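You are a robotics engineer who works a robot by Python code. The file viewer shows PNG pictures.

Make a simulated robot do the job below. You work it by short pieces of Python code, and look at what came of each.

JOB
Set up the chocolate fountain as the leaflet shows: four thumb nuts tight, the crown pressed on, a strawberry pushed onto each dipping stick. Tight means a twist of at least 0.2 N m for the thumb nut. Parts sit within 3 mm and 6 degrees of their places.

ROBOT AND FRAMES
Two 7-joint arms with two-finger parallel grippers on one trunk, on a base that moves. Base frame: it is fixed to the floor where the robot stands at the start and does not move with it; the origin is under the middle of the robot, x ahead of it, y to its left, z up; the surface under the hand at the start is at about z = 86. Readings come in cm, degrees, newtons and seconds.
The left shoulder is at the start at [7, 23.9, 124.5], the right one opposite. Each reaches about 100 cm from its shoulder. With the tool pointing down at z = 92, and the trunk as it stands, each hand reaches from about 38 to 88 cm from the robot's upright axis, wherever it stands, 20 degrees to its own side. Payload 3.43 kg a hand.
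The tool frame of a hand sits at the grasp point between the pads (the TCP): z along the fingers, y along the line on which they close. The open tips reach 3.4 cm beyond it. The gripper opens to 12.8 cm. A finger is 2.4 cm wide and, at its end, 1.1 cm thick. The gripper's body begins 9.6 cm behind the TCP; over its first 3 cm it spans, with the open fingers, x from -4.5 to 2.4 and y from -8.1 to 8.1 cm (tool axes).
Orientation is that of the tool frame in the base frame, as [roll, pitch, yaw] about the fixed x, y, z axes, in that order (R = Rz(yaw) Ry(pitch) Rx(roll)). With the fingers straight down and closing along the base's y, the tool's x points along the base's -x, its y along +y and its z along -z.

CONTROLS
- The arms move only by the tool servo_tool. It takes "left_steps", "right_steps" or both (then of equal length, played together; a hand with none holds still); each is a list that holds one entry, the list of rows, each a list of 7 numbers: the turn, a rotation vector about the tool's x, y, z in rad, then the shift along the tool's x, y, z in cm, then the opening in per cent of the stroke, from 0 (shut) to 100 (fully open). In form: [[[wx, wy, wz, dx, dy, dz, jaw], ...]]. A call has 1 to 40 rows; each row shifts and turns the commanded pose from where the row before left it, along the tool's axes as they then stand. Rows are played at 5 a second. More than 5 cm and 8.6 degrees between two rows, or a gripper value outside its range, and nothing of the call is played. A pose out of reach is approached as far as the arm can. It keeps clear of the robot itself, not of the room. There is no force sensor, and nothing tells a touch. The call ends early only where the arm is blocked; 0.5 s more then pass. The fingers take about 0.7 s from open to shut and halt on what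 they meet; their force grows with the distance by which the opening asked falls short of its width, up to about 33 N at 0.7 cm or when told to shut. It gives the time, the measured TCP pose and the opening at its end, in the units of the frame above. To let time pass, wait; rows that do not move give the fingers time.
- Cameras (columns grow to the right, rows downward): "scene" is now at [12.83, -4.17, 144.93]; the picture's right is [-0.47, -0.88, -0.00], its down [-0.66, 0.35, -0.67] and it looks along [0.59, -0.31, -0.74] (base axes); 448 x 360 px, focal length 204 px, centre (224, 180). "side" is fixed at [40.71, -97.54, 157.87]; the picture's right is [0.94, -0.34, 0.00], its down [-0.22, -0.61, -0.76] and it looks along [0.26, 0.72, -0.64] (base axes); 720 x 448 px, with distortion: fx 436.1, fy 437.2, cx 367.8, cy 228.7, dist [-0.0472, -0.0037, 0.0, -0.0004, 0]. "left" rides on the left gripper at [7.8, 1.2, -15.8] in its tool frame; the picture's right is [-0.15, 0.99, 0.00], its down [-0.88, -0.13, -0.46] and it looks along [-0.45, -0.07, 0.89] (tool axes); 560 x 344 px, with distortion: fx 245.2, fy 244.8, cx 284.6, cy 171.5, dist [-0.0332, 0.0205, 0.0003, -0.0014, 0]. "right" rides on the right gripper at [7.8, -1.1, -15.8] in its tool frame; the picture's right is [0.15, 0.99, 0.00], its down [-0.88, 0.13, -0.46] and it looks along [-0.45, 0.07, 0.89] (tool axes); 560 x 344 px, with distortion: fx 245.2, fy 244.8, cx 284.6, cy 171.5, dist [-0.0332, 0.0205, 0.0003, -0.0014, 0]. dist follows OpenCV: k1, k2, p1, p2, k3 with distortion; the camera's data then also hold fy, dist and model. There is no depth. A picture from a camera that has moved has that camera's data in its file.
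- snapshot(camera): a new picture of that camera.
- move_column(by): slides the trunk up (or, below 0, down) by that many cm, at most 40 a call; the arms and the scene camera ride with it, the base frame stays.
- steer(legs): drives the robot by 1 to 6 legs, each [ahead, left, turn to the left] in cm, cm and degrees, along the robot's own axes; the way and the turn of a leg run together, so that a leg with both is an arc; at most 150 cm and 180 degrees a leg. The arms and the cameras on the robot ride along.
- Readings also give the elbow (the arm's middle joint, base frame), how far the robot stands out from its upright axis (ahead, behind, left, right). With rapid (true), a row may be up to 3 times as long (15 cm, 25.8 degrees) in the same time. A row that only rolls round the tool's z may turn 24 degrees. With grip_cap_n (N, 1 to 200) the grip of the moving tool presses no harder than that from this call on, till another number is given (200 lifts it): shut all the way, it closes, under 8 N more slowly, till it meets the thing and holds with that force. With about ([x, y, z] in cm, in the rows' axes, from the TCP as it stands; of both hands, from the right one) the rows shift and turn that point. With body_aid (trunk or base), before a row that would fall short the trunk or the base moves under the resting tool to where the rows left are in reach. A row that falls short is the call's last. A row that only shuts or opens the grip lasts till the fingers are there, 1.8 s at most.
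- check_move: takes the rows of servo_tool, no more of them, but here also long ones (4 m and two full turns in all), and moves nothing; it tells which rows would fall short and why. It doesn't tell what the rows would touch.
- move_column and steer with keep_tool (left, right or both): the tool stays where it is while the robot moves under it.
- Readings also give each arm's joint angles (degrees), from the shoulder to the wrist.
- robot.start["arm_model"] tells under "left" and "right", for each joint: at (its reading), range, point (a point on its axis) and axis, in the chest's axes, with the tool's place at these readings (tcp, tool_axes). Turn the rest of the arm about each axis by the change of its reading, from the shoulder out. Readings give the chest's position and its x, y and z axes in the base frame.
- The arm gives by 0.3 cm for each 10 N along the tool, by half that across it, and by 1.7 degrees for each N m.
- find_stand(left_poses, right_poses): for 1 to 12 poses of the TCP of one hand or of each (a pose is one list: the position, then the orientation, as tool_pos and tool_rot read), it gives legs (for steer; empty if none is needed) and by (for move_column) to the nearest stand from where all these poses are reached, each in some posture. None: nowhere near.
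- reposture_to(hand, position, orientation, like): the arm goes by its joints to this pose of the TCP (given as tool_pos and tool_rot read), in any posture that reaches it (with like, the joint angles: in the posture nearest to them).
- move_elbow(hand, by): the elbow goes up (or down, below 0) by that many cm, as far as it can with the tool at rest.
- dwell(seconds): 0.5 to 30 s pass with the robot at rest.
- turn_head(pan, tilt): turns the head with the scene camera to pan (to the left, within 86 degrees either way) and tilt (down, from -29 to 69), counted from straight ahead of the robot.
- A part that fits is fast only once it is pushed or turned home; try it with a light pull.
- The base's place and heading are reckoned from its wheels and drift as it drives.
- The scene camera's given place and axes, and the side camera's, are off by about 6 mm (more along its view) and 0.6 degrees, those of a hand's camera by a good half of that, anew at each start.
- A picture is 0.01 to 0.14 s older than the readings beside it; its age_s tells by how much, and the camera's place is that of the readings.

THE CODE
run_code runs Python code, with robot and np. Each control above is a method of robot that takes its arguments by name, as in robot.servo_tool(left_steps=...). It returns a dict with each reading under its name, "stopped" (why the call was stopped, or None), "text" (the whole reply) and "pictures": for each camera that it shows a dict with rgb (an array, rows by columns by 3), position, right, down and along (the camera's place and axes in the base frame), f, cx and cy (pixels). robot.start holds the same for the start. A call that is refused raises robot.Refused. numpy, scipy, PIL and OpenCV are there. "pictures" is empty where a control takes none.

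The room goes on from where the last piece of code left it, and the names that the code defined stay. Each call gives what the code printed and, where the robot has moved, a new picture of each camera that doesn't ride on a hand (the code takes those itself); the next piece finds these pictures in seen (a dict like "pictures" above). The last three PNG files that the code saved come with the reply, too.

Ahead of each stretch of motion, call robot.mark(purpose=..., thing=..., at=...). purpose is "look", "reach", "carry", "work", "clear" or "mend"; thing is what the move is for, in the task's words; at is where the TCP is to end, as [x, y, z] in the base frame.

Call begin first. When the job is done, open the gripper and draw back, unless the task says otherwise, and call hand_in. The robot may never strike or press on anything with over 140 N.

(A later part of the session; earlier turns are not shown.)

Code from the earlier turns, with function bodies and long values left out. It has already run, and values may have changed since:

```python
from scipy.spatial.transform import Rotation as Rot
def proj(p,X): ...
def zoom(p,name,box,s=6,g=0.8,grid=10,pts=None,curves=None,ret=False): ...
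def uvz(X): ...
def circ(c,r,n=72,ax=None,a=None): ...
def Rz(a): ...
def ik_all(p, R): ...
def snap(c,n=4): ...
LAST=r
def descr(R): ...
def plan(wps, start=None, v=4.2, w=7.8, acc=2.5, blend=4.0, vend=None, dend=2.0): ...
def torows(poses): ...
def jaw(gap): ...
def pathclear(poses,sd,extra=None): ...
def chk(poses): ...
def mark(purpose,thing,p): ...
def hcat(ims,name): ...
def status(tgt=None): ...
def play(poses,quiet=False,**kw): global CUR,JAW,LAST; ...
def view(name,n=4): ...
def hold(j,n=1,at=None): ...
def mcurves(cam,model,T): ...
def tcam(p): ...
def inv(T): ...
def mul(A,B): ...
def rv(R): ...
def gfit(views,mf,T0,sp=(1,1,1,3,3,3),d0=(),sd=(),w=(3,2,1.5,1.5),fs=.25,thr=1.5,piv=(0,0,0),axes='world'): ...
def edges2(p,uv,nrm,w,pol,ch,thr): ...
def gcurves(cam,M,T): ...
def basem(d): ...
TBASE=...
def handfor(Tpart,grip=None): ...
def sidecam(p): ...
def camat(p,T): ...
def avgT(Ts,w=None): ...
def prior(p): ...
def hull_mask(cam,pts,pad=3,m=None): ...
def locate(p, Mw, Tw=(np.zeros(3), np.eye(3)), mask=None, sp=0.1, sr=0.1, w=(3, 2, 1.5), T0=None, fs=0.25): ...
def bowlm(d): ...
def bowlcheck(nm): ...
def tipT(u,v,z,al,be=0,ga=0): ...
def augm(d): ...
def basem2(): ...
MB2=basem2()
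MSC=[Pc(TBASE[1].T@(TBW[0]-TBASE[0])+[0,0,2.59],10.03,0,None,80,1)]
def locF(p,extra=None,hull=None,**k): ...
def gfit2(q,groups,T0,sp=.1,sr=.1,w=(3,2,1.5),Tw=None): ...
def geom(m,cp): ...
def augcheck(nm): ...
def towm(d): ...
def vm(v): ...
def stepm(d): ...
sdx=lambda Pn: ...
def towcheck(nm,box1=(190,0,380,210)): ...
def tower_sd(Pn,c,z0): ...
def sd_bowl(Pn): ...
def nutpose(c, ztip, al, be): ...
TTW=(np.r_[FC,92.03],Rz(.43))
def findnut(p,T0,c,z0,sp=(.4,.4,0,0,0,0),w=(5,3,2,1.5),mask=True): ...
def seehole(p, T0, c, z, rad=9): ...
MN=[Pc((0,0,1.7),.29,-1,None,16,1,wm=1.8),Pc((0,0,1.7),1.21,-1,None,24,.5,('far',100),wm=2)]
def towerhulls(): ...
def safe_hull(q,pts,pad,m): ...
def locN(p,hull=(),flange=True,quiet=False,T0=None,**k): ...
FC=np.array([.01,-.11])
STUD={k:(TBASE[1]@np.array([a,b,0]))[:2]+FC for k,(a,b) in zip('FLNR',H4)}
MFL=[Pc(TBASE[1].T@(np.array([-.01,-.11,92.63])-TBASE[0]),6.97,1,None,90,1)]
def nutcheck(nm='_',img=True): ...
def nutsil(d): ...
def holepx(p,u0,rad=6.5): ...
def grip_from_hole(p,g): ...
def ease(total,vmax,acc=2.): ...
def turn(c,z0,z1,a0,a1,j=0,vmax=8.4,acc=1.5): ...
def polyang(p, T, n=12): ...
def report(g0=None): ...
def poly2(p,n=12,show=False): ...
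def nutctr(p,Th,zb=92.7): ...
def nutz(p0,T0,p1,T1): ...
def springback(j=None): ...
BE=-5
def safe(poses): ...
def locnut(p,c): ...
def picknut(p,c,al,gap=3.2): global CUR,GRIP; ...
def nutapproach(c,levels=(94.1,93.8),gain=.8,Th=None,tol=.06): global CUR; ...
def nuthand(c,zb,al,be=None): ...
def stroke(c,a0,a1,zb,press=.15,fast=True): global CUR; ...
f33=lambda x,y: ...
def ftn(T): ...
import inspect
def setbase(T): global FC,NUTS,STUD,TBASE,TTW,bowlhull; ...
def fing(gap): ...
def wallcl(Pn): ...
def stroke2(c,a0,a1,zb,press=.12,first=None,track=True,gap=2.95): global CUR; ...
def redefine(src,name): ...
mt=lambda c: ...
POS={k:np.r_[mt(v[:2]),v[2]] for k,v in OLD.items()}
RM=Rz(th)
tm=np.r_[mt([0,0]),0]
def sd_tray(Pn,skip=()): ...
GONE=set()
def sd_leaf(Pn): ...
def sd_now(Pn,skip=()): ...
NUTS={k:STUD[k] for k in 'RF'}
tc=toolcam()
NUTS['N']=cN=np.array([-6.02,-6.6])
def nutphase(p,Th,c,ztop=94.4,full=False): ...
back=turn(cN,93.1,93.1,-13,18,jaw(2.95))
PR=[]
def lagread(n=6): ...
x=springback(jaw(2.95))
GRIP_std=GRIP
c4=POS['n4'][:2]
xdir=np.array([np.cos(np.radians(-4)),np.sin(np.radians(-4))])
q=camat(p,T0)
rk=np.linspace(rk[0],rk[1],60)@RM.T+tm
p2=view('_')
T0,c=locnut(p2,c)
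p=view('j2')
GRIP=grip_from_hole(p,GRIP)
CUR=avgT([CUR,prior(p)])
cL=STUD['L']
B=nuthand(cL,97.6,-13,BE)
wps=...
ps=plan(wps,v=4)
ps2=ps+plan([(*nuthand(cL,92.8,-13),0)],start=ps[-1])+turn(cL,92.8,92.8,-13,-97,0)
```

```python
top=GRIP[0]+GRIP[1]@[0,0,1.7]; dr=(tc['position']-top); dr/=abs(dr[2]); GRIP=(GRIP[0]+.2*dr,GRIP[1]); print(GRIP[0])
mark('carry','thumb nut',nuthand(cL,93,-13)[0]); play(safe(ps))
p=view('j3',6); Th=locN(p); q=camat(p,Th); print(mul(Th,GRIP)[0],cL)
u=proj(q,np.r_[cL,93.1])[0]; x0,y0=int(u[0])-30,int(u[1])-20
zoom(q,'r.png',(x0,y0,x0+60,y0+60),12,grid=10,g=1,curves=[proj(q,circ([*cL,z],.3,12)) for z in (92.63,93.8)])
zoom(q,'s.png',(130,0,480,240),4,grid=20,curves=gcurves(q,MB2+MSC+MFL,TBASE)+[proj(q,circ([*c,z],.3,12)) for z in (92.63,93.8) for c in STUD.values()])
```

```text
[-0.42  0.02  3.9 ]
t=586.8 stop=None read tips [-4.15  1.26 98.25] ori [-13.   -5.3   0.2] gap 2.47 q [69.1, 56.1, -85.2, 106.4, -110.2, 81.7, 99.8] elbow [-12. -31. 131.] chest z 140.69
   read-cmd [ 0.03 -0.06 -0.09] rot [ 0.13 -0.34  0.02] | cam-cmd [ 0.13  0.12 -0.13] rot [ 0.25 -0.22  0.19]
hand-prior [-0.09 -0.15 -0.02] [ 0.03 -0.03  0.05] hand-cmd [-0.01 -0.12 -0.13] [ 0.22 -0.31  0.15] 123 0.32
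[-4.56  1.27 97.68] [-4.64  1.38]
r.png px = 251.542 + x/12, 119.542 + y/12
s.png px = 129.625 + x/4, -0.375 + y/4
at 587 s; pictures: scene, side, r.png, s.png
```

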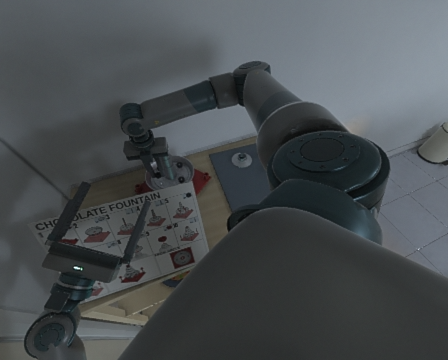

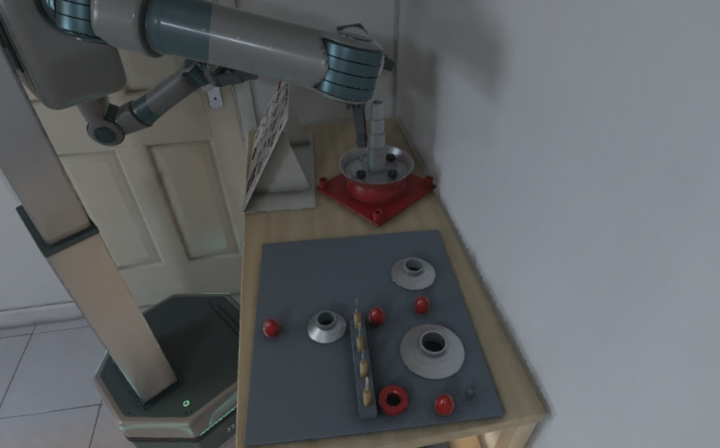

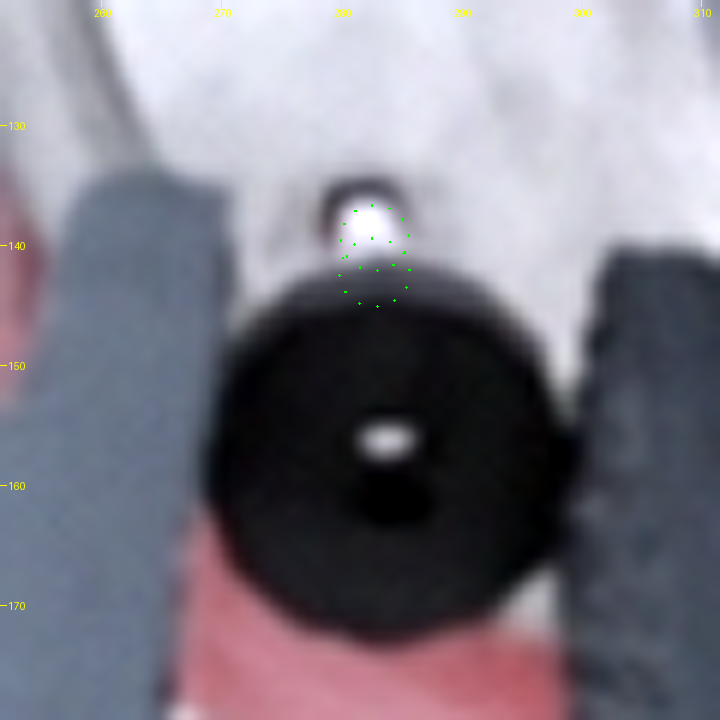

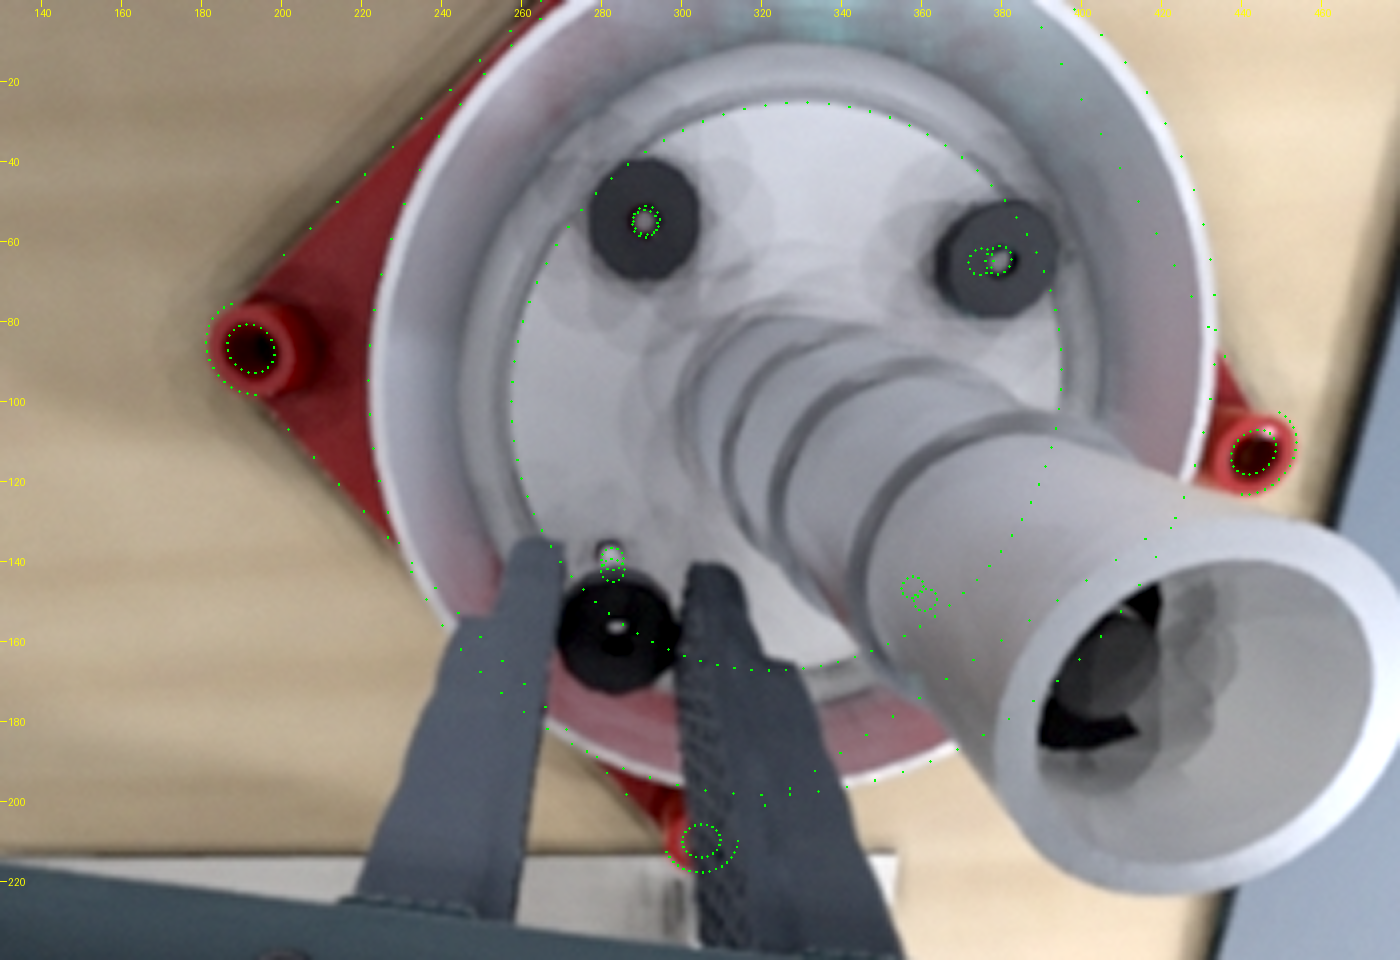

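```python
cL=np.array([-4.58,1.43]); print(LAST['right joints allow a turn about the tool\'s z of'])
st=(-71.65,-2.44,35,140.5)
ch=np.array(LAST['chest position']); cT=uvz(ch); print(cT)
Rc=Rz(35); P_,R_=nuthand(cL,93.1,-13)
qq,el=ik_all(Rc.T@(P_-cT),Rc.T@R_)
q0=np.array(LAST['right_joint angles'])
for a,e in zip(qq,el@Rc.T+cT):
    if abs(a[5]-q0[5])<45 and abs(a[0]-q0[0])<70 and a[3]>0: print(a.round(),e.round())
```

```text
[70.0, -270.0]
[-71.15  -2.33 140.69]
[ 31. -13.  32. 102. 149. 115.   8.] [-37.   3. 106.]
[ 33. -16.  36. 102. 145. 112.   5.] [-38.   5. 107.]
[ 35. -19.  40. 102. 141. 110.   1.] [-38.   7. 109.]
[ 38. -22.  45. 102. 137. 107.  -2.] [-38.   8. 110.]
[ 98. -21. 136. 102.  95.  42. -33.] [-26.  16. 144.]
[100. -19. 140. 102.  93.  38. -33.] [-25.  15. 145.]
[ 102.   42. -144.  102.  -97.   45.  108.] [-10. -21. 145.]
[  99.   45. -138.  102.  -99.   49.  107.] [-10. -23. 143.]
[  95.   47. -132.  102. -101.   54.  106.] [-10. -25. 141.]
[  91.   49. -125.  102. -103.   58.  105.] [-10. -26. 139.]
[  86.   51. -118.  102. -105.   62.  104.] [-10. -27. 137.]
[  81.   53. -110.  102. -107.   66.  103.] [-11. -28. 135.]
[  76.   54. -102.  102. -109.   70.  101.] [-11. -29. 133.]
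[  70.   54.  -94.  102. -111.   74.  100.] [-12. -30. 131.]
[  64.   54.  -85.  102. -113.   78.   98.] [-13. -30. 129.]
[  58.   54.  -77.  102. -116.   82.   96.] [-14. -31. 127.]
[  53.   53.  -69.  102. -118.   86.   95.] [-15. -31. 125.]
[  48.   51.  -62.  102. -121.   89.   92.] [-16. -31. 122.]
[  43.   49.  -54.  102. -123.   93.   90.] [-17. -30. 120.]
[  39.   47.  -48.  102. -126.   96.   88.] [-18. -30. 118.]
[  36.   45.  -42.  102. -129.  100.   85.] [-19. -29. 116.]
[  33.   42.  -36.  102. -132.  103.   82.] [-20. -29. 114.]
[  30.   39.  -31.  102. -136.  106.   79.] [-21. -28. 113.]
[  28.   36.  -26.  102. -139.  109.   76.] [-22. -26. 111.]
[  27.   33.  -21.  102. -143.  112.   72.] [-24. -25. 110.]
[  25.   30.  -17.  102. -147.  114.   69.] [-25. -24. 108.]
at 587 s; pictures: none, as the robot has not moved
```

```python
mark('carry','thumb nut',nuthand(cL,93,-13)[0])
LAST=robot.move_elbow(hand='right',by=-12); status((*CUR,0))
p=view('_'); Th=locN(p); T=mul(Th,GRIP); print(T[0])
chk(plan([(*nuthand(cL,92.8,-13),0)])+turn(cL,92.8,92.8,-13,-95,0))
```

```text
t=588.5 stop=None read tips [-4.16  1.26 98.23] ori [-13.4  -5.   -0.2] gap 2.47 q [42.3, 48.1, -45.3, 106.2, -123.0, 102.7, 90.0] elbow [-17. -30. 120.] chest z 140.34
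   read-cmd [ 0.04 -0.04 -0.11] rot [-0.19  0.05 -0.42] | cam-cmd [0.07 0.13 0.05] rot [-0.06 -0.06 -0.15]
hand-prior [ 0.   -0.09 -0.15] [ 0.04 -0.04  0.02] hand-cmd [ 0.06 -0.04 -0.18] [-0.09 -0.05 -0.27] 120 0.33
[-4.5   1.33 97.63]
16 rows: every row is in reach
at 589 s; pictures: scene, side
```

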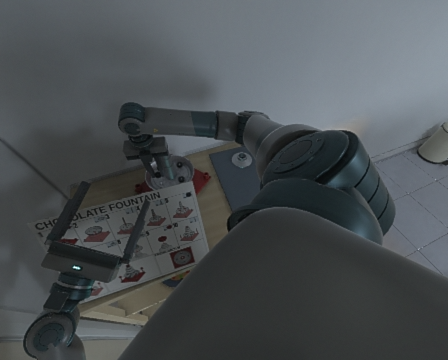

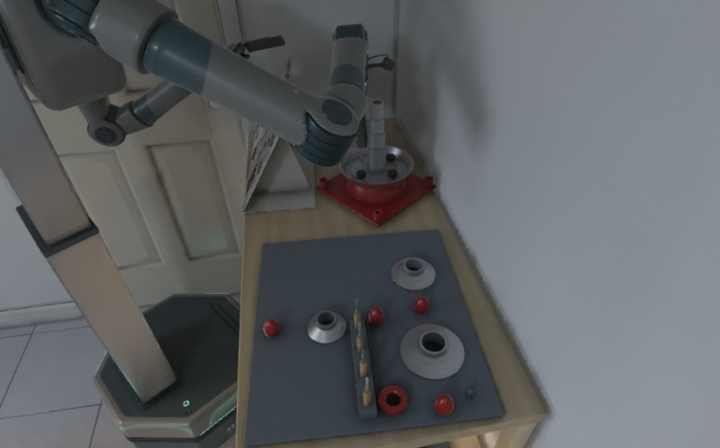

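```python
e=np.r_[.8*(cL-T[0][:2]),94.45-T[0][2]]; Rc=Rot.from_rotvec(-.5*np.radians(rv(Th[1]@CUR[1].T))).as_matrix()
g0=mul(CUR,GRIP)[0]; Rn=Rc@CUR[1]; tgt=(g0+e-Rn@GRIP[0],Rn,0)
mark('work','thumb nut',nuthand(cL,93,-13)[0])
play(plan([tgt],v=1.4,acc=2))
Th,T=nutapproach(cL,levels=(94.05,)); status()
```

```text
t=590.5 stop=None read tips [-4.04  1.43 95.07] ori [-13.3  -5.   -0.2] gap 2.47 q [40.3, 47.2, -46.5, 103.9, -125.4, 99.3, 88.9] elbow [-18. -30. 118.] chest z 140.34
   read-cmd [ 0.23  0.06 -0.09] rot [-0.24  0.02 -0.45] | cam-cmd [0.07 0.1  0.05] rot [-0.19  0.01 -0.33]
hand-prior [ 0.01 -0.09 -0.11] [ 0.11 -0.03 -0.  ] hand-cmd [ 0.16 -0.01 -0.13] [-0.11 -0.01 -0.39] 99 0.35
nut by grip [-4.47  1.45 94.5 ] tilt [-0.   -0.26] heading -13.25 gap 2.47
hand-prior [-0.02 -0.09 -0.06] [ 0.07 -0.04 -0.07] hand-cmd [ 0.1  0.  -0.1] [-0.11 -0.16 -0.45] 100 0.31
nut by grip [-4.61  1.44 94.09] tilt [ 0.01 -0.4 ] heading -13.32 gap 2.47
hand-prior [-0.04 -0.11 -0.03] [ 0.07 -0.06 -0.01] hand-cmd [ 0.11 -0.08 -0.04] [-0.04 -0.23 -0.42] 97 0.39
nut by grip [-4.58  1.36 93.51] tilt [ 0.08 -0.47] heading -13.29 gap 2.47
t=592.3 stop=None read tips [-4.12  1.39 94.03] ori [-13.3  -5.2  -0. ] gap 2.47 q [39.4, 47.2, -46.8, 103.6, -126.1, 98.2, 88.8] elbow [-18. -30. 118.] chest z 140.34
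at 592 s; pictures: scene, side, r.png
```

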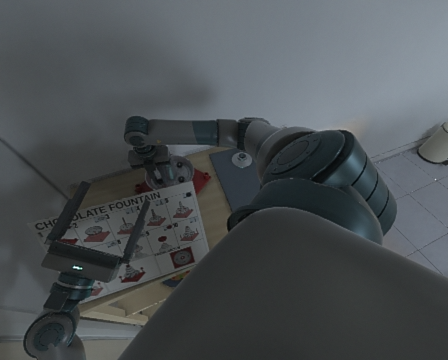

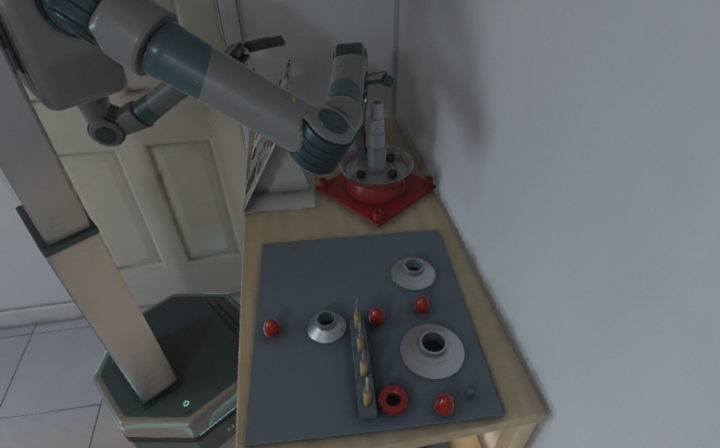

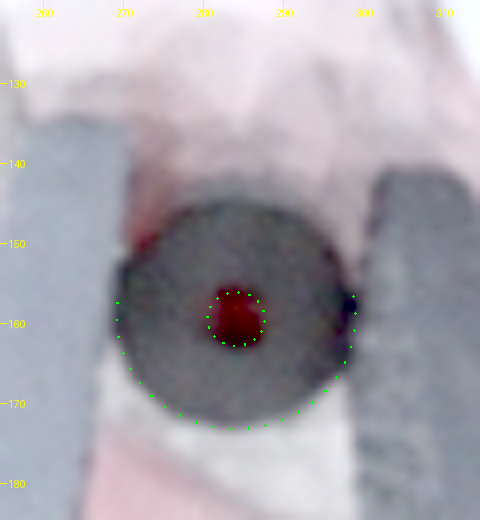

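```python
play([(CUR[0]+np.array([0,.02,-.7])*t,CUR[1],0) for t in (.25,.5,.75,1)],quiet=True); Th,T,_=nutcheck('j4')
```

```text
hand-prior [-0.05 -0.15 -0.12] [ 0.13 -0.02 -0.01] hand-cmd [ 0.11 -0.03  0.24] [ 0.12 -0.3  -0.46] 93 0.33
nut by grip [-4.57  1.44 93.09] tilt [ 0.24 -0.53] heading -13.35 gap 2.46
at 593 s; pictures: scene, side, r.png
```

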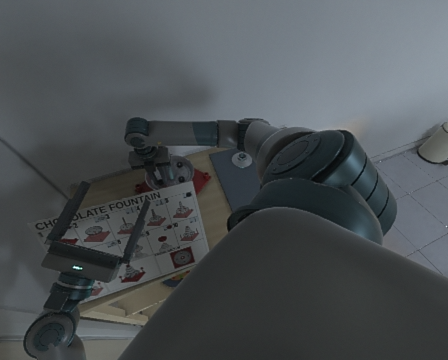

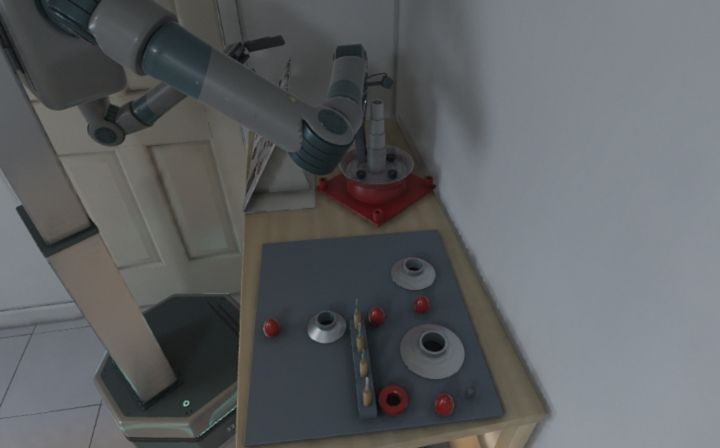

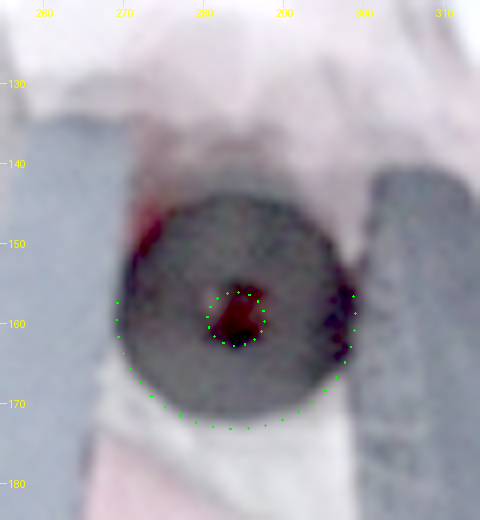

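```python
NUTS['L']=cL=np.array([-4.58,1.42])
CUR=(CUR[0]+[.11,-.03,-.06],Rot.from_rotvec(np.radians([-.05,-.15,-.4])).as_matrix()@CUR[1]); z0=mul(CUR,GRIP)[0][2]; print(z0, mul(CUR,GRIP)[0])
play(safe(turn(cL,z0+.02,z0+.06,descr(CUR[1])[0],-92))); Th,T,im=nutcheck(img=False)
GRIP=GRIP_std
IM=[im.resize((360,390))]
for k in range(2):
    d,ims=stroke2(cL,-11,-93,93.15); IM+=ims
    if d: break
print(d); hcat(IM[-4:],'r.png'); status()
```

```text
92.78528359836844 [-4.58  1.43 92.79]
t=596.0 stop=None read tips [-4.57  1.06 93.56] ori [-91.5  -4.8   0. ] gap 2.44 q [37.0, 41.5, -39.1, 98.1, -127.7, 107.0, 161.2] elbow [-18. -27. 115.] chest z 140.55
   read-cmd [-0.   -0.    0.18] rot [ 0.2  -0.01  0.5 ] | cam-cmd [0.07 0.2  0.25] rot [0.15 0.06 0.56]
hand-prior [-0.07 -0.13 -0.03] [ 0.01 -0.09  0.01] hand-cmd [-0.03 -0.03  0.19] [ 0.18 -0.07  0.54] 92 0.26
nut by grip [-4.61  1.4  93.03] tilt [ 0.07 -0.18] heading -91.47 gap 2.44
t=602.2 gap 2.48->2.48 err [-0.05  0.01 -0.03]->[0.   0.02 0.04] dz -0.051 yaw 0.37->0.15 px [284.6 153.6] shift [-0.   0.2] z [-4.59  1.42 93.12] j7 162.4
t=609.4 gap 2.49->2.49 err [ 0.04  0.04 -0.03]->[ 0.02 -0.05  0.03] dz -0.055 yaw 0.06->0.31 px [284.6 154.4] shift [-0.1  0.1] z [-4.59  1.44 93.02] j7 162.7
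False
t=609.4 stop=None read tips [-4.53  1.47 93.75] ori [-92.7  -5.1  -0.2] gap 2.49 q [37.8, 41.2, -39.8, 97.5, -127.2, 107.1, 162.7] elbow [-18. -27. 115.] chest z 140.53
at 609 s; pictures: scene, side, r.png
```

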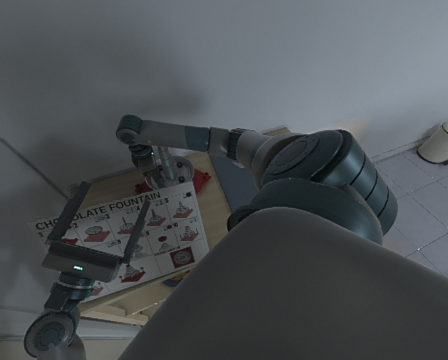

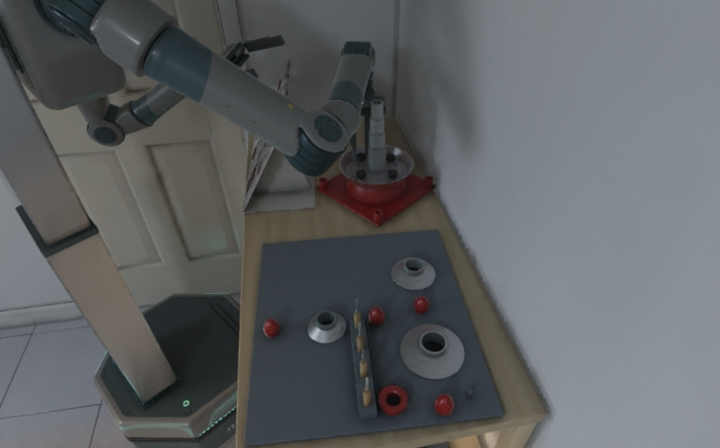

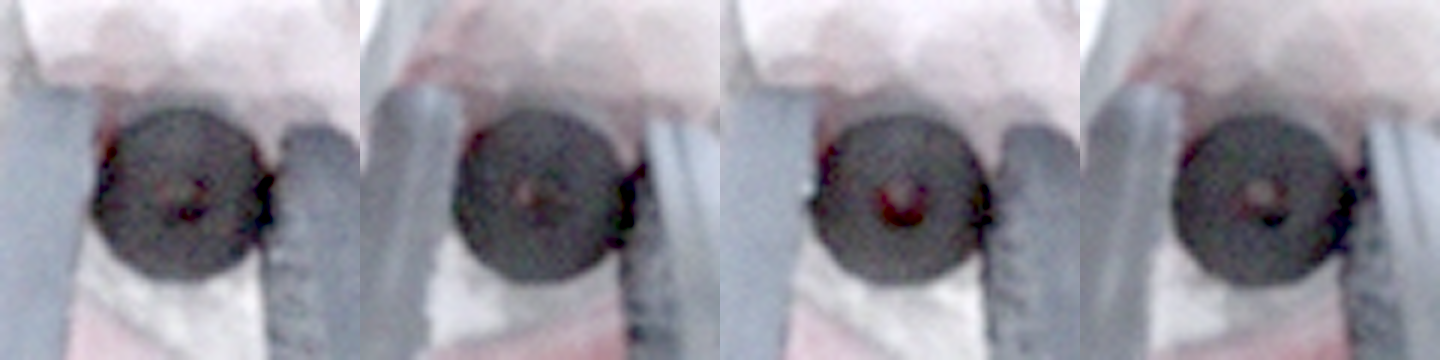

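```python
IM=[]
for k in range(10):
    d,ims=stroke2(cL,-11,-95,93.12); IM+=ims; el=uvz(np.array(LAST['right_elbow']))
    if d or el[2]<112.5: break
print(d,el); hcat(IM[-4:],'r.png')
```

```text
t=616.5 gap 2.49->2.45 err [-0.04  0.03  0.1 ]->[ 0.   -0.07  0.16] dz -0.065 yaw 0.20->-0.08 px [284.5 153.3] shift [-0.1  1.1] z [-4.59  1.43 93.05] j7 164.6
t=623.6 gap 2.46->2.46 err [ 0.07  0.01 -0.06]->[ 0.03 -0.06 -0.01] dz -0.067 yaw -0.13->-0.44 px [284.4 154.8] shift [0.1 0. ] z [-4.59  1.44 92.99] j7 164.6
t=630.5 gap 2.46->2.46 err [-0.07  0.04  0.  ]->[0.   0.02 0.06] dz -0.059 yaw 0.06->-0.18 px [284.5 153.1] shift [0.2 0.2] z [-4.61  1.44 92.96] j7 164.9
t=637.5 gap 2.51->2.51 err [0.16 0.01 0.02]->[ 0.01 -0.17  0.08] dz -0.056 yaw 0.10->-0.23 px [284.1 155.4] shift [0.2 0.1] z [-4.61  1.43 92.93] j7 164.5
t=644.2 gap 2.51->2.51 err [ 0.05  0.03 -0.09]->[-0.  -0.1  0. ] dz -0.030 yaw 0.17->-0.49 px [284.3 154.6] shift [0.2 0.1] z [-4.62  1.44 92.86] j7 165.3
t=651.5 gap 2.47->2.47 err [0.07 0.01 0.02]->[ 0.   -0.11  0.1 ] dz -0.043 yaw -0.17->-0.09 px [284.3 154.1] shift [-0.1  0. ] z [-4.6   1.43 92.85] j7 164.6
t=658.1 gap 2.47->2.47 err [-0.02  0.06  0.03]->[ 0.01 -0.    0.12] dz -0.030 yaw 0.01->0.08 px [284.5 153. ] shift [0.1 0.1] z [-4.6   1.45 92.83] j7 164.4
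t=664.9 gap 2.48->2.48 err [0.02 0.02 0.05]->[ 0.01 -0.05  0.13] dz -0.040 yaw -0.05->-0.07 px [284.4 153.1] shift [0.2 0.2] z [-4.61  1.44 92.76] j7 164.8
t=671.3 gap 2.52->2.52 err [ 0.06 -0.02  0.04]->[-0.01 -0.11  0.12] dz -0.038 yaw 0.01->0.13 px [284.2 153.9] shift [0.3 0.3] z [-4.62  1.42 92.81] j7 164.6
t=678.0 gap 2.49->2.48 err [ 0.04 -0.   -0.04]->[-0.   -0.09  0.03] dz -0.044 yaw -0.09->-0.29 px [284.5 153.7] shift [-0.   0.2] z [-4.61  1.41 92.77] j7 165.1
False [-18.15 -26.49 115.6 ]
at 678 s; pictures: scene, side, r.png
```

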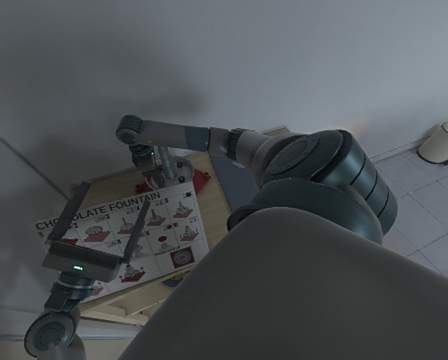

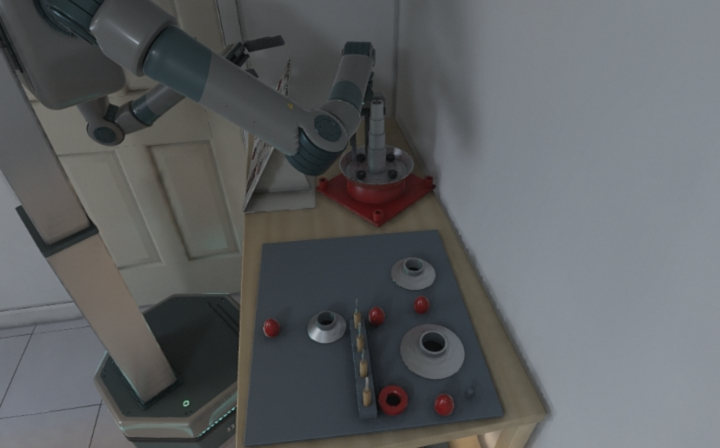

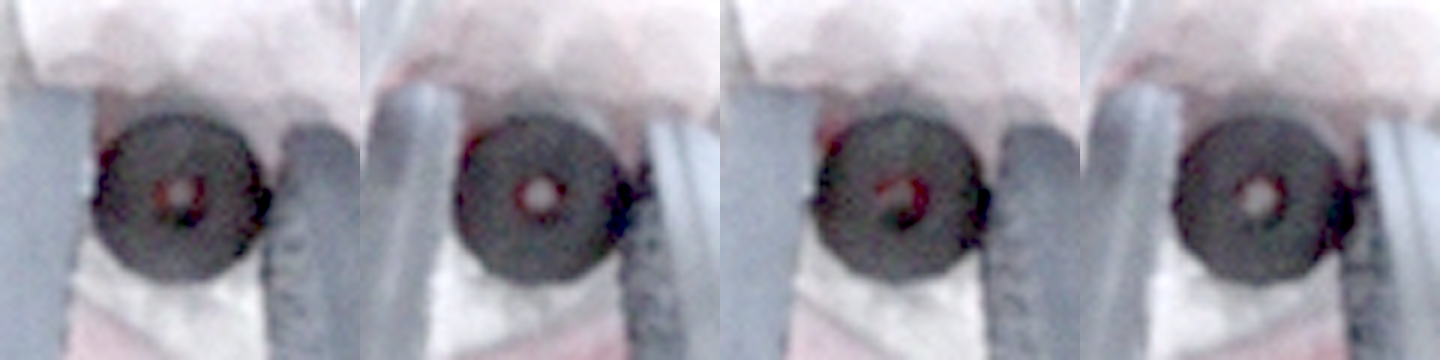

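```python
redefine(inspect.getsource(stroke2).replace("gap=2.95):","gap=2.95,cap=31):").replace("play(rows+[(*rows[-1][:2],0)],quiet=True)","play(rows+[(*rows[-1][:2],0)],quiet=True,grip_cap_n=cap)").replace("dz<-.08 or","dz<-.085 or").replace("np.linalg.norm(u1-u0)>2.2","np.linalg.norm(u1-u0)>1.4"),'stroke2')
IM=[]; NUTS['L']=cL=np.array([-4.6,1.43])
for k in range(8):
    d,ims=stroke2(cL,-11,-95,93.1); IM+=ims; el=uvz(np.array(LAST['right_elbow']))
    if d or el[2]<112.5: break
print(d,el); hcat(IM[-4:],'r.png')
```

```text
t=684.9 gap 2.44->2.44 err [ 0.12 -0.03  0.01]->[-0.01 -0.15  0.1 ] dz -0.038 yaw 0.02->-0.12 px [284.2 154.4] shift [ 0.1 -0. ] z [-4.62  1.41 92.75] j7 164.8
t=691.3 gap 2.45->2.45 err [ 0.06 -0.03  0.04]->[ 0.01 -0.11  0.11] dz -0.051 yaw -0.13->-0.10 px [284.3 153.5] shift [0.  0.1] z [-4.6   1.41 92.76] j7 164.5
t=697.7 gap 2.47->2.47 err [0.02 0.   0.03]->[-0.02 -0.08  0.12] dz -0.034 yaw -0.22->-0.07 px [284.5 152.9] shift [-0.  0.] z [-4.64  1.42 92.63] j7 165.0
t=704.6 gap 2.45->2.45 err [ 0.11 -0.    0.03]->[-0.01 -0.15  0.11] dz -0.039 yaw -0.41->-0.04 px [284.2 154. ] shift [ 0.2 -0.1] z [-4.64  1.43 92.63] j7 164.7
t=711.2 gap 2.44->2.47 err [ 0.08 -0.02 -0.02]->[0.04 0.08 0.08] dz -0.016 yaw 0.01->0.36 px [284.2 153.5] shift [ 0.5 -2.2] z [-4.6   1.42 92.67] j7 164.6
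True [-18.21 -26.9  115.7 ]
at 711 s; pictures: scene, side, r.png
```

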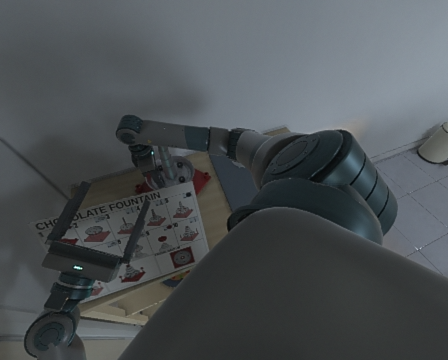

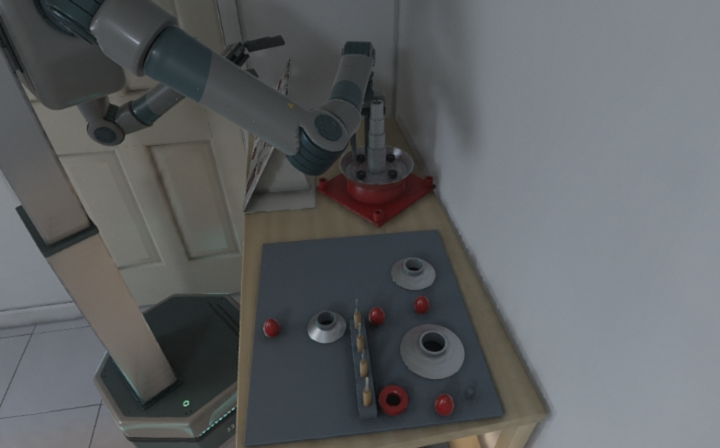

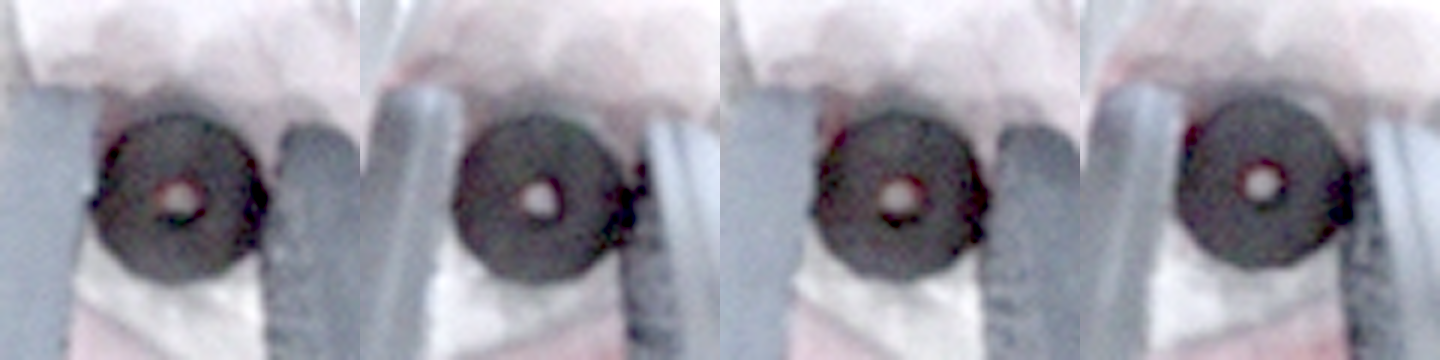

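```python
x=springback(jaw(2.95))
back=turn(cL,93.1,93.1,-95,-63,jaw(2.95)); play(back+[(*back[-1][:2],0)],quiet=True); PR=[]
lagread()
for a0,a1 in ((-63,-74),(-74,-85),(-85,-96)):
    play(turn(cL,93.05,93.05,a0,a1,vmax=5,acc=1),quiet=True); lagread()
x=springback(jaw(2.95))
```

```text
spring-back deg [-0.32  0.52  0.63] (readings [-0.34  0.55  0.64] ) -> twist 0.37 N m shift [-0.15 -0.04  0.02] [38.1, 41.2, -40.2, 97.2, -126.8, 107.1, 164.6] [37.9, 41.2, -40.0, 97.6, -127.3, 106.8, 165.3]
hd -63 lag [-0.09 -0.   -0.12] pos [-0.04 -0.07  0.12] gap 2.47 j7 137.4
hd -74 lag [0.07 0.21 0.31] pos [ 0.06 -0.05  0.08] gap 2.46 j7 146.5
hd -85 lag [-0.22  0.21  0.79] pos [ 0.09 -0.04  0.06] gap 2.44 j7 155.8
hd -96 lag [0.21 0.13 0.46] pos [-0.05  0.03  0.05] gap 2.45 j7 165.6
spring-back deg [0.22 0.43 0.49] (readings [0.25 0.38 0.48] ) -> twist 0.29 N m shift [-0.16  0.01  0.06] [37.8, 41.2, -39.9, 97.6, -127.1, 107.1, 165.6] [37.7, 41.2, -39.9, 97.6, -127.5, 107.1, 166.1]
at 718 s; pictures: scene, side
```

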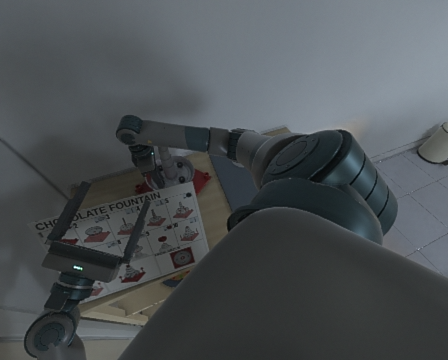

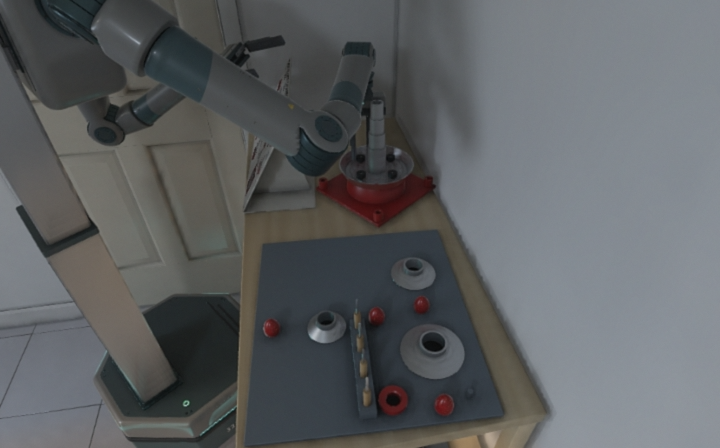

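```python
CUR=avgT([CUR,x[3]],[.3,.7])
pol=lambda r,a:FC+r*np.array([np.cos(np.radians(a)),np.sin(np.radians(a))])
wps=[(CUR[0]+[-.2,.3,2.5],CUR[1],jaw(3.2),1.2),(*tipT(*pol(7.6,130),100.3,-75,-3),jaw(3.4),3),(*tipT(*pol(8.4,150),100.5,0,0),jaw(3.8),3),(*tipT(*pol(8.6,175),100.5,90,0),jaw(4.6),3),(*tipT(*pol(8.2,198),100.3,180,0),jaw(5.6),3),(*tipT(*pol(5.6,205),100.2,205,0),jaw(6.0))]
ps=plan(wps,w=8.4); chk(ps); print(pathclear(ps,sd_now)); print(max(np.degrees(np.linalg.norm(r[:3])) for r in torows(ps)))
```

```text
39 rows: every row is in reach
[1.  1.7 2.5 3.2 3.7 3.9 4.2 4.5 4.5 4.4 4.3 4.1 3.8 3.4 2.9 2.5 2.  1.8 1.7 1.7 1.7 1.7 1.7 1.7 1.7 1.7 1.7 1.7 1.9 2.3 2.6 2.4 2.3 2.3 2.4 2.  1.7 1.6 1.6]
8.280095925223922
at 718 s; pictures: scene, side
```

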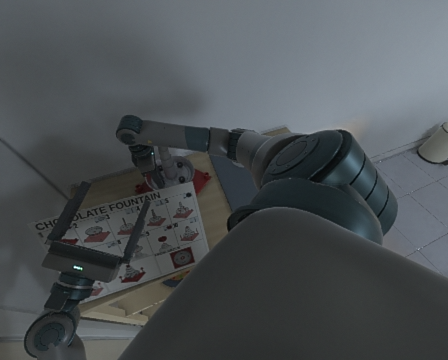

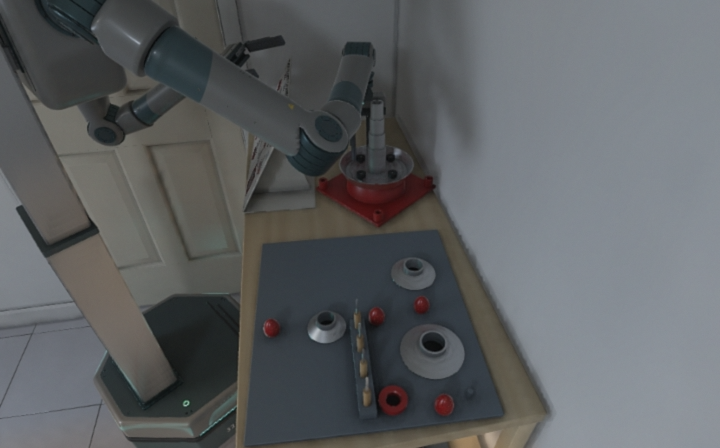

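```python
mark('mend','fountain',[*FC,103.6]); play(safe(ps))
p=view('k1'); Th=locN(p); q=camat(p,Th)
zoom(q,'r.png',(0,0,560,344),2,grid=50,curves=gcurves(q,MB2+MSC+MFL,TBASE),g=.7)
```

```text
t=726.8 stop=None read tips [ -6.3   -5.74 100.33] ori [-155.3   -0.3   -0.2] gap 6.03 q [59.7, 65.4, -71.9, 111.6, -104.7, 85.6, -125.0] elbow [-15. -38. 131.] chest z 140.57
   read-cmd [-0.   -0.07  0.13] rot [ 0.06  0.36 -0.3 ] | cam-cmd [ 0.16 -0.04  0.28] rot [ 0.02  0.28 -0.17]
hand-prior [ 0.01  0.04 -0.12] [ 0.04 -0.08  0.05] hand-cmd [ 0.09 -0.02  0.08] [ 0.08  0.24 -0.19] 140 0.24
r.png px = -0.25 + x/2, -0.25 + y/2
at 727 s; pictures: scene, side, r.png
```

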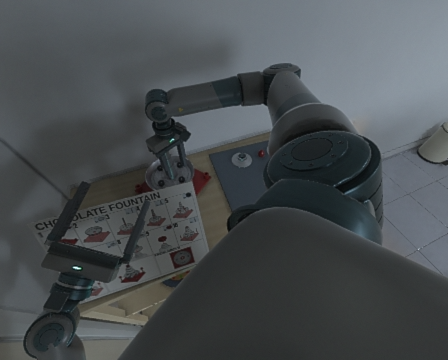

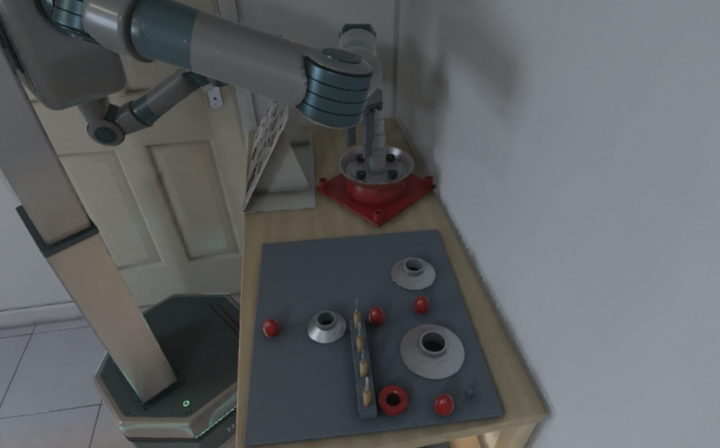

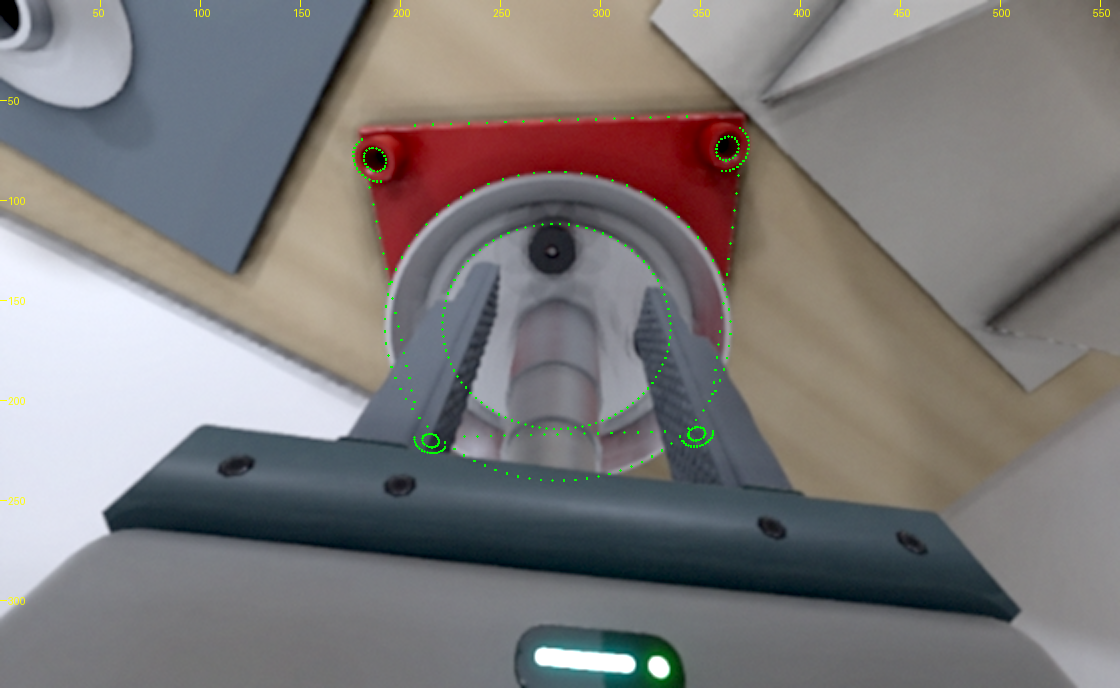

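```python
CUR=avgT([CUR,Th],[.3,.7]); ct=TTW[0][:2]; print(ct)
G=tipT(*ct,100.25,205,0)
ps=plan([(*G,jaw(5.6))],v=2.4,acc=2); print(pathclear(ps,sd_now))
play(safe(ps+[(*G,0)]),grip_cap_n=200)
p=view('k2'); Th=locN(p); print(LAST['right_finger_gap']); s0=snap('side',6)
play([(CUR[0]+[0,0,1.1*t],CUR[1],0) for t in (.15,.4,.7,.9,1)])
p1=view('k3'); Tp=prior(p1); T1=locN(p1,T0=(Th[0]+.5*(Tp[0]-prior(p)[0]),Tp[1]),sp=.5,sr=.5); s1=snap('side',6)
print('hand rose',Tp[0]-prior(p)[0],'hand relative to fountain',T1[0]-Th[0],rv(T1[1]@Th[1].T))
hcat([zoom(sidecam(s_),'',(305,130,450,235),5,ret=True,grid=0,g=.8) for s_ in (s0,s1)],'s.png')
```

```text
[-1.18 -3.27]
[1.7 1.5 0.7 0.6 0.6]
t=729.1 stop=None read tips [ -1.23  -3.42 100.29] ori [-155.3   -0.     0.1] gap 4.1 q [62.0, 60.3, -71.3, 101.2, -104.6, 86.8, -130.7] elbow [-14. -35. 130.] chest z 140.57
   read-cmd [-0.05 -0.14  0.04] rot [-0.09 -0.04 -0.3 ] | cam-cmd [ 0.04 -0.24  0.24] rot [-0.1  -0.11 -0.23]
hand-prior [-0.06  0.14 -0.13] [ 0.09 -0.1   0.09] hand-cmd [-0.07 -0.05  0.01] [-0.   -0.18 -0.18] 167 0.17
4.1
t=730.5 stop=None read tips [ -1.23  -3.4  100.6 ] ori [-155.8   -0.2    0. ] gap 4.09 q [62.4, 60.5, -71.0, 101.8, -104.2, 87.4, -129.9] elbow [-14. -35. 130.] chest z 140.56
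   read-cmd [-0.03 -0.12 -0.75] rot [-0.08  0.18 -0.8 ] | cam-cmd [-0.03 -0.08 -0.64] rot [-0.07  0.09 -0.74]
hand-prior [-0.07 -0.07  0.18] [ 0.1  -0.62 -0.75] hand-cmd [-0.16 -0.07 -0.77] [ 0.03 -0.49 -1.51] 177 0.15
hand rose [-0.03  0.09  0.27] hand relative to fountain [-0.09 -0.02  0.32] [ 0.03 -0.31 -1.34]
at 731 s; pictures: scene, side, s.png
```

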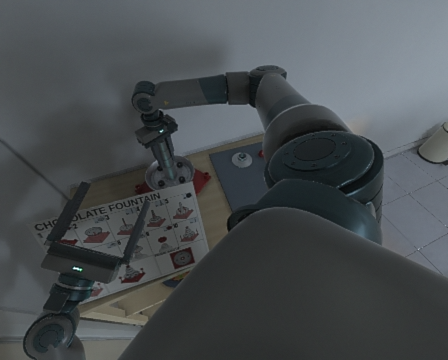

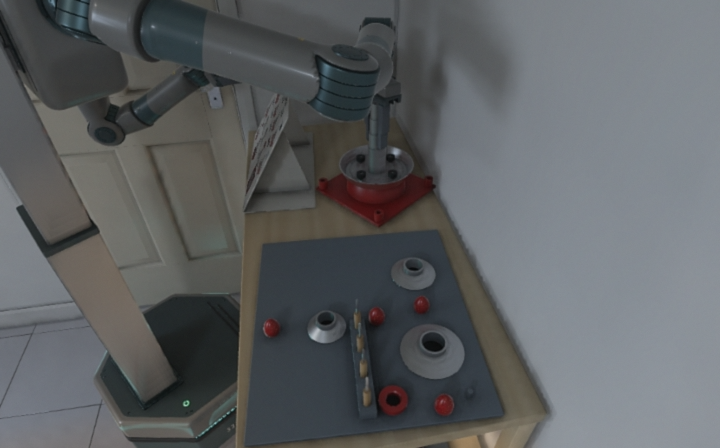

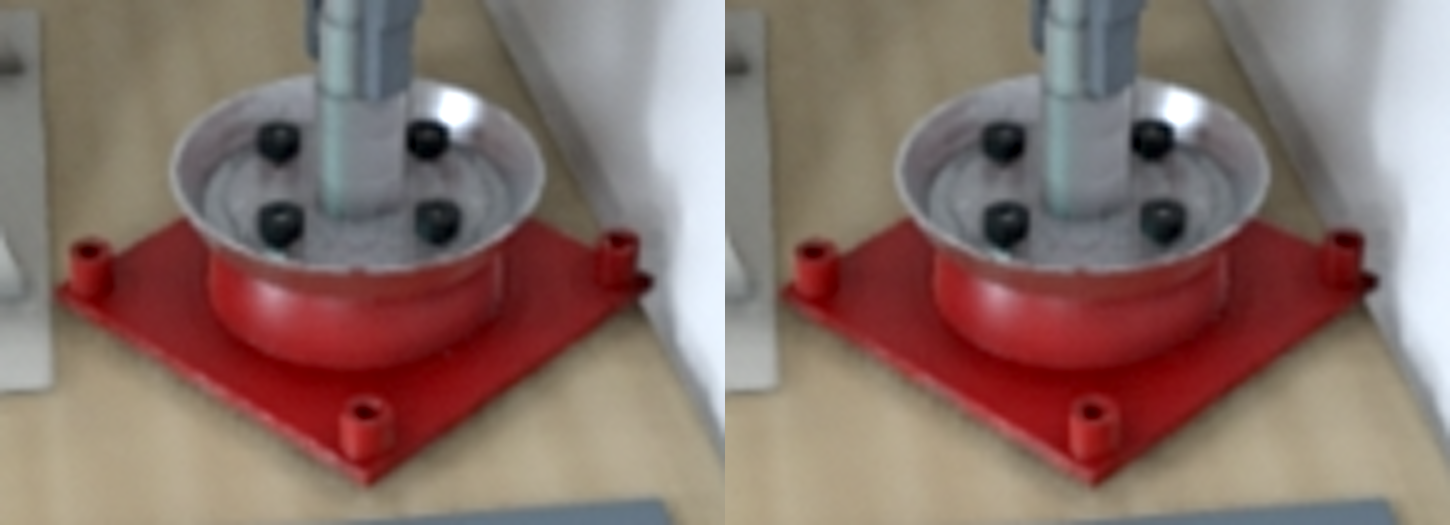

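```python
def sidebase(s_,T0,sp=(.5,.5,.3,1,1,3)):
    T,_,i=gfit([(sidecam(s_),None)],lambda d:MB2+MSC,T0,sp=sp,piv=(0,0,88)); return T,i
for s_ in (s0,s1):
    T,i=sidebase(s_,TBASE); print(T[0]+T[1]@[0,0,88],rv(T[1]),i['n'],i['med'])
Tb=T
ps=[(CUR[0]+[0,0,.1*t],Rz(-8*t)@CUR[1],0) for t in (.15,.4,.7,.9,1)]
play(safe(ps)); s2=snap('side',6); p2=view('k4')
for y in (0,-4,-8):
    T,i=sidebase(s2,(TBASE[0],Rz(y)@TBASE[1])); print(y,T[0]+T[1]@[0,0,88],rv(T[1]),i['n'],i['inl'],i['med'])
hcat([zoom(sidecam(s_),'',(305,130,450,235),5,ret=True,grid=0,g=.8) for s_ in (s1,s2)],'s.png')
```

```text
[-1.31 -3.85 88.29] [-0.14  0.12 35.64] 197 0.23
[-1.28 -3.84 88.28] [-0.12  0.11 35.87] 195 0.29
t=732.1 stop=None read tips [ -1.18  -3.19 101.12] ori [-162.     0.1    0. ] gap 4.08 q [62.3, 60.5, -70.4, 101.9, -104.3, 87.9, -123.7] elbow [-14. -35. 130.] chest z 140.59
   read-cmd [-0.01  0.08 -0.33] rot [ 0.03 -0.1   1.  ] | cam-cmd [ 0.11 -0.03 -0.33] rot [ 0.01 -0.09  1.07]
0 [-1.26 -3.73 88.23] [-0.09  0.07 35.92] 194 123 0.26
-4 [-0.8  -2.7  87.42] [-0.51 -0.6  34.98] 195 104 0.37
-8 [-0.73 -2.43 87.27] [-0.43 -0.68 27.56] 157 83 0.38
at 732 s; pictures: scene, side, s.png
```

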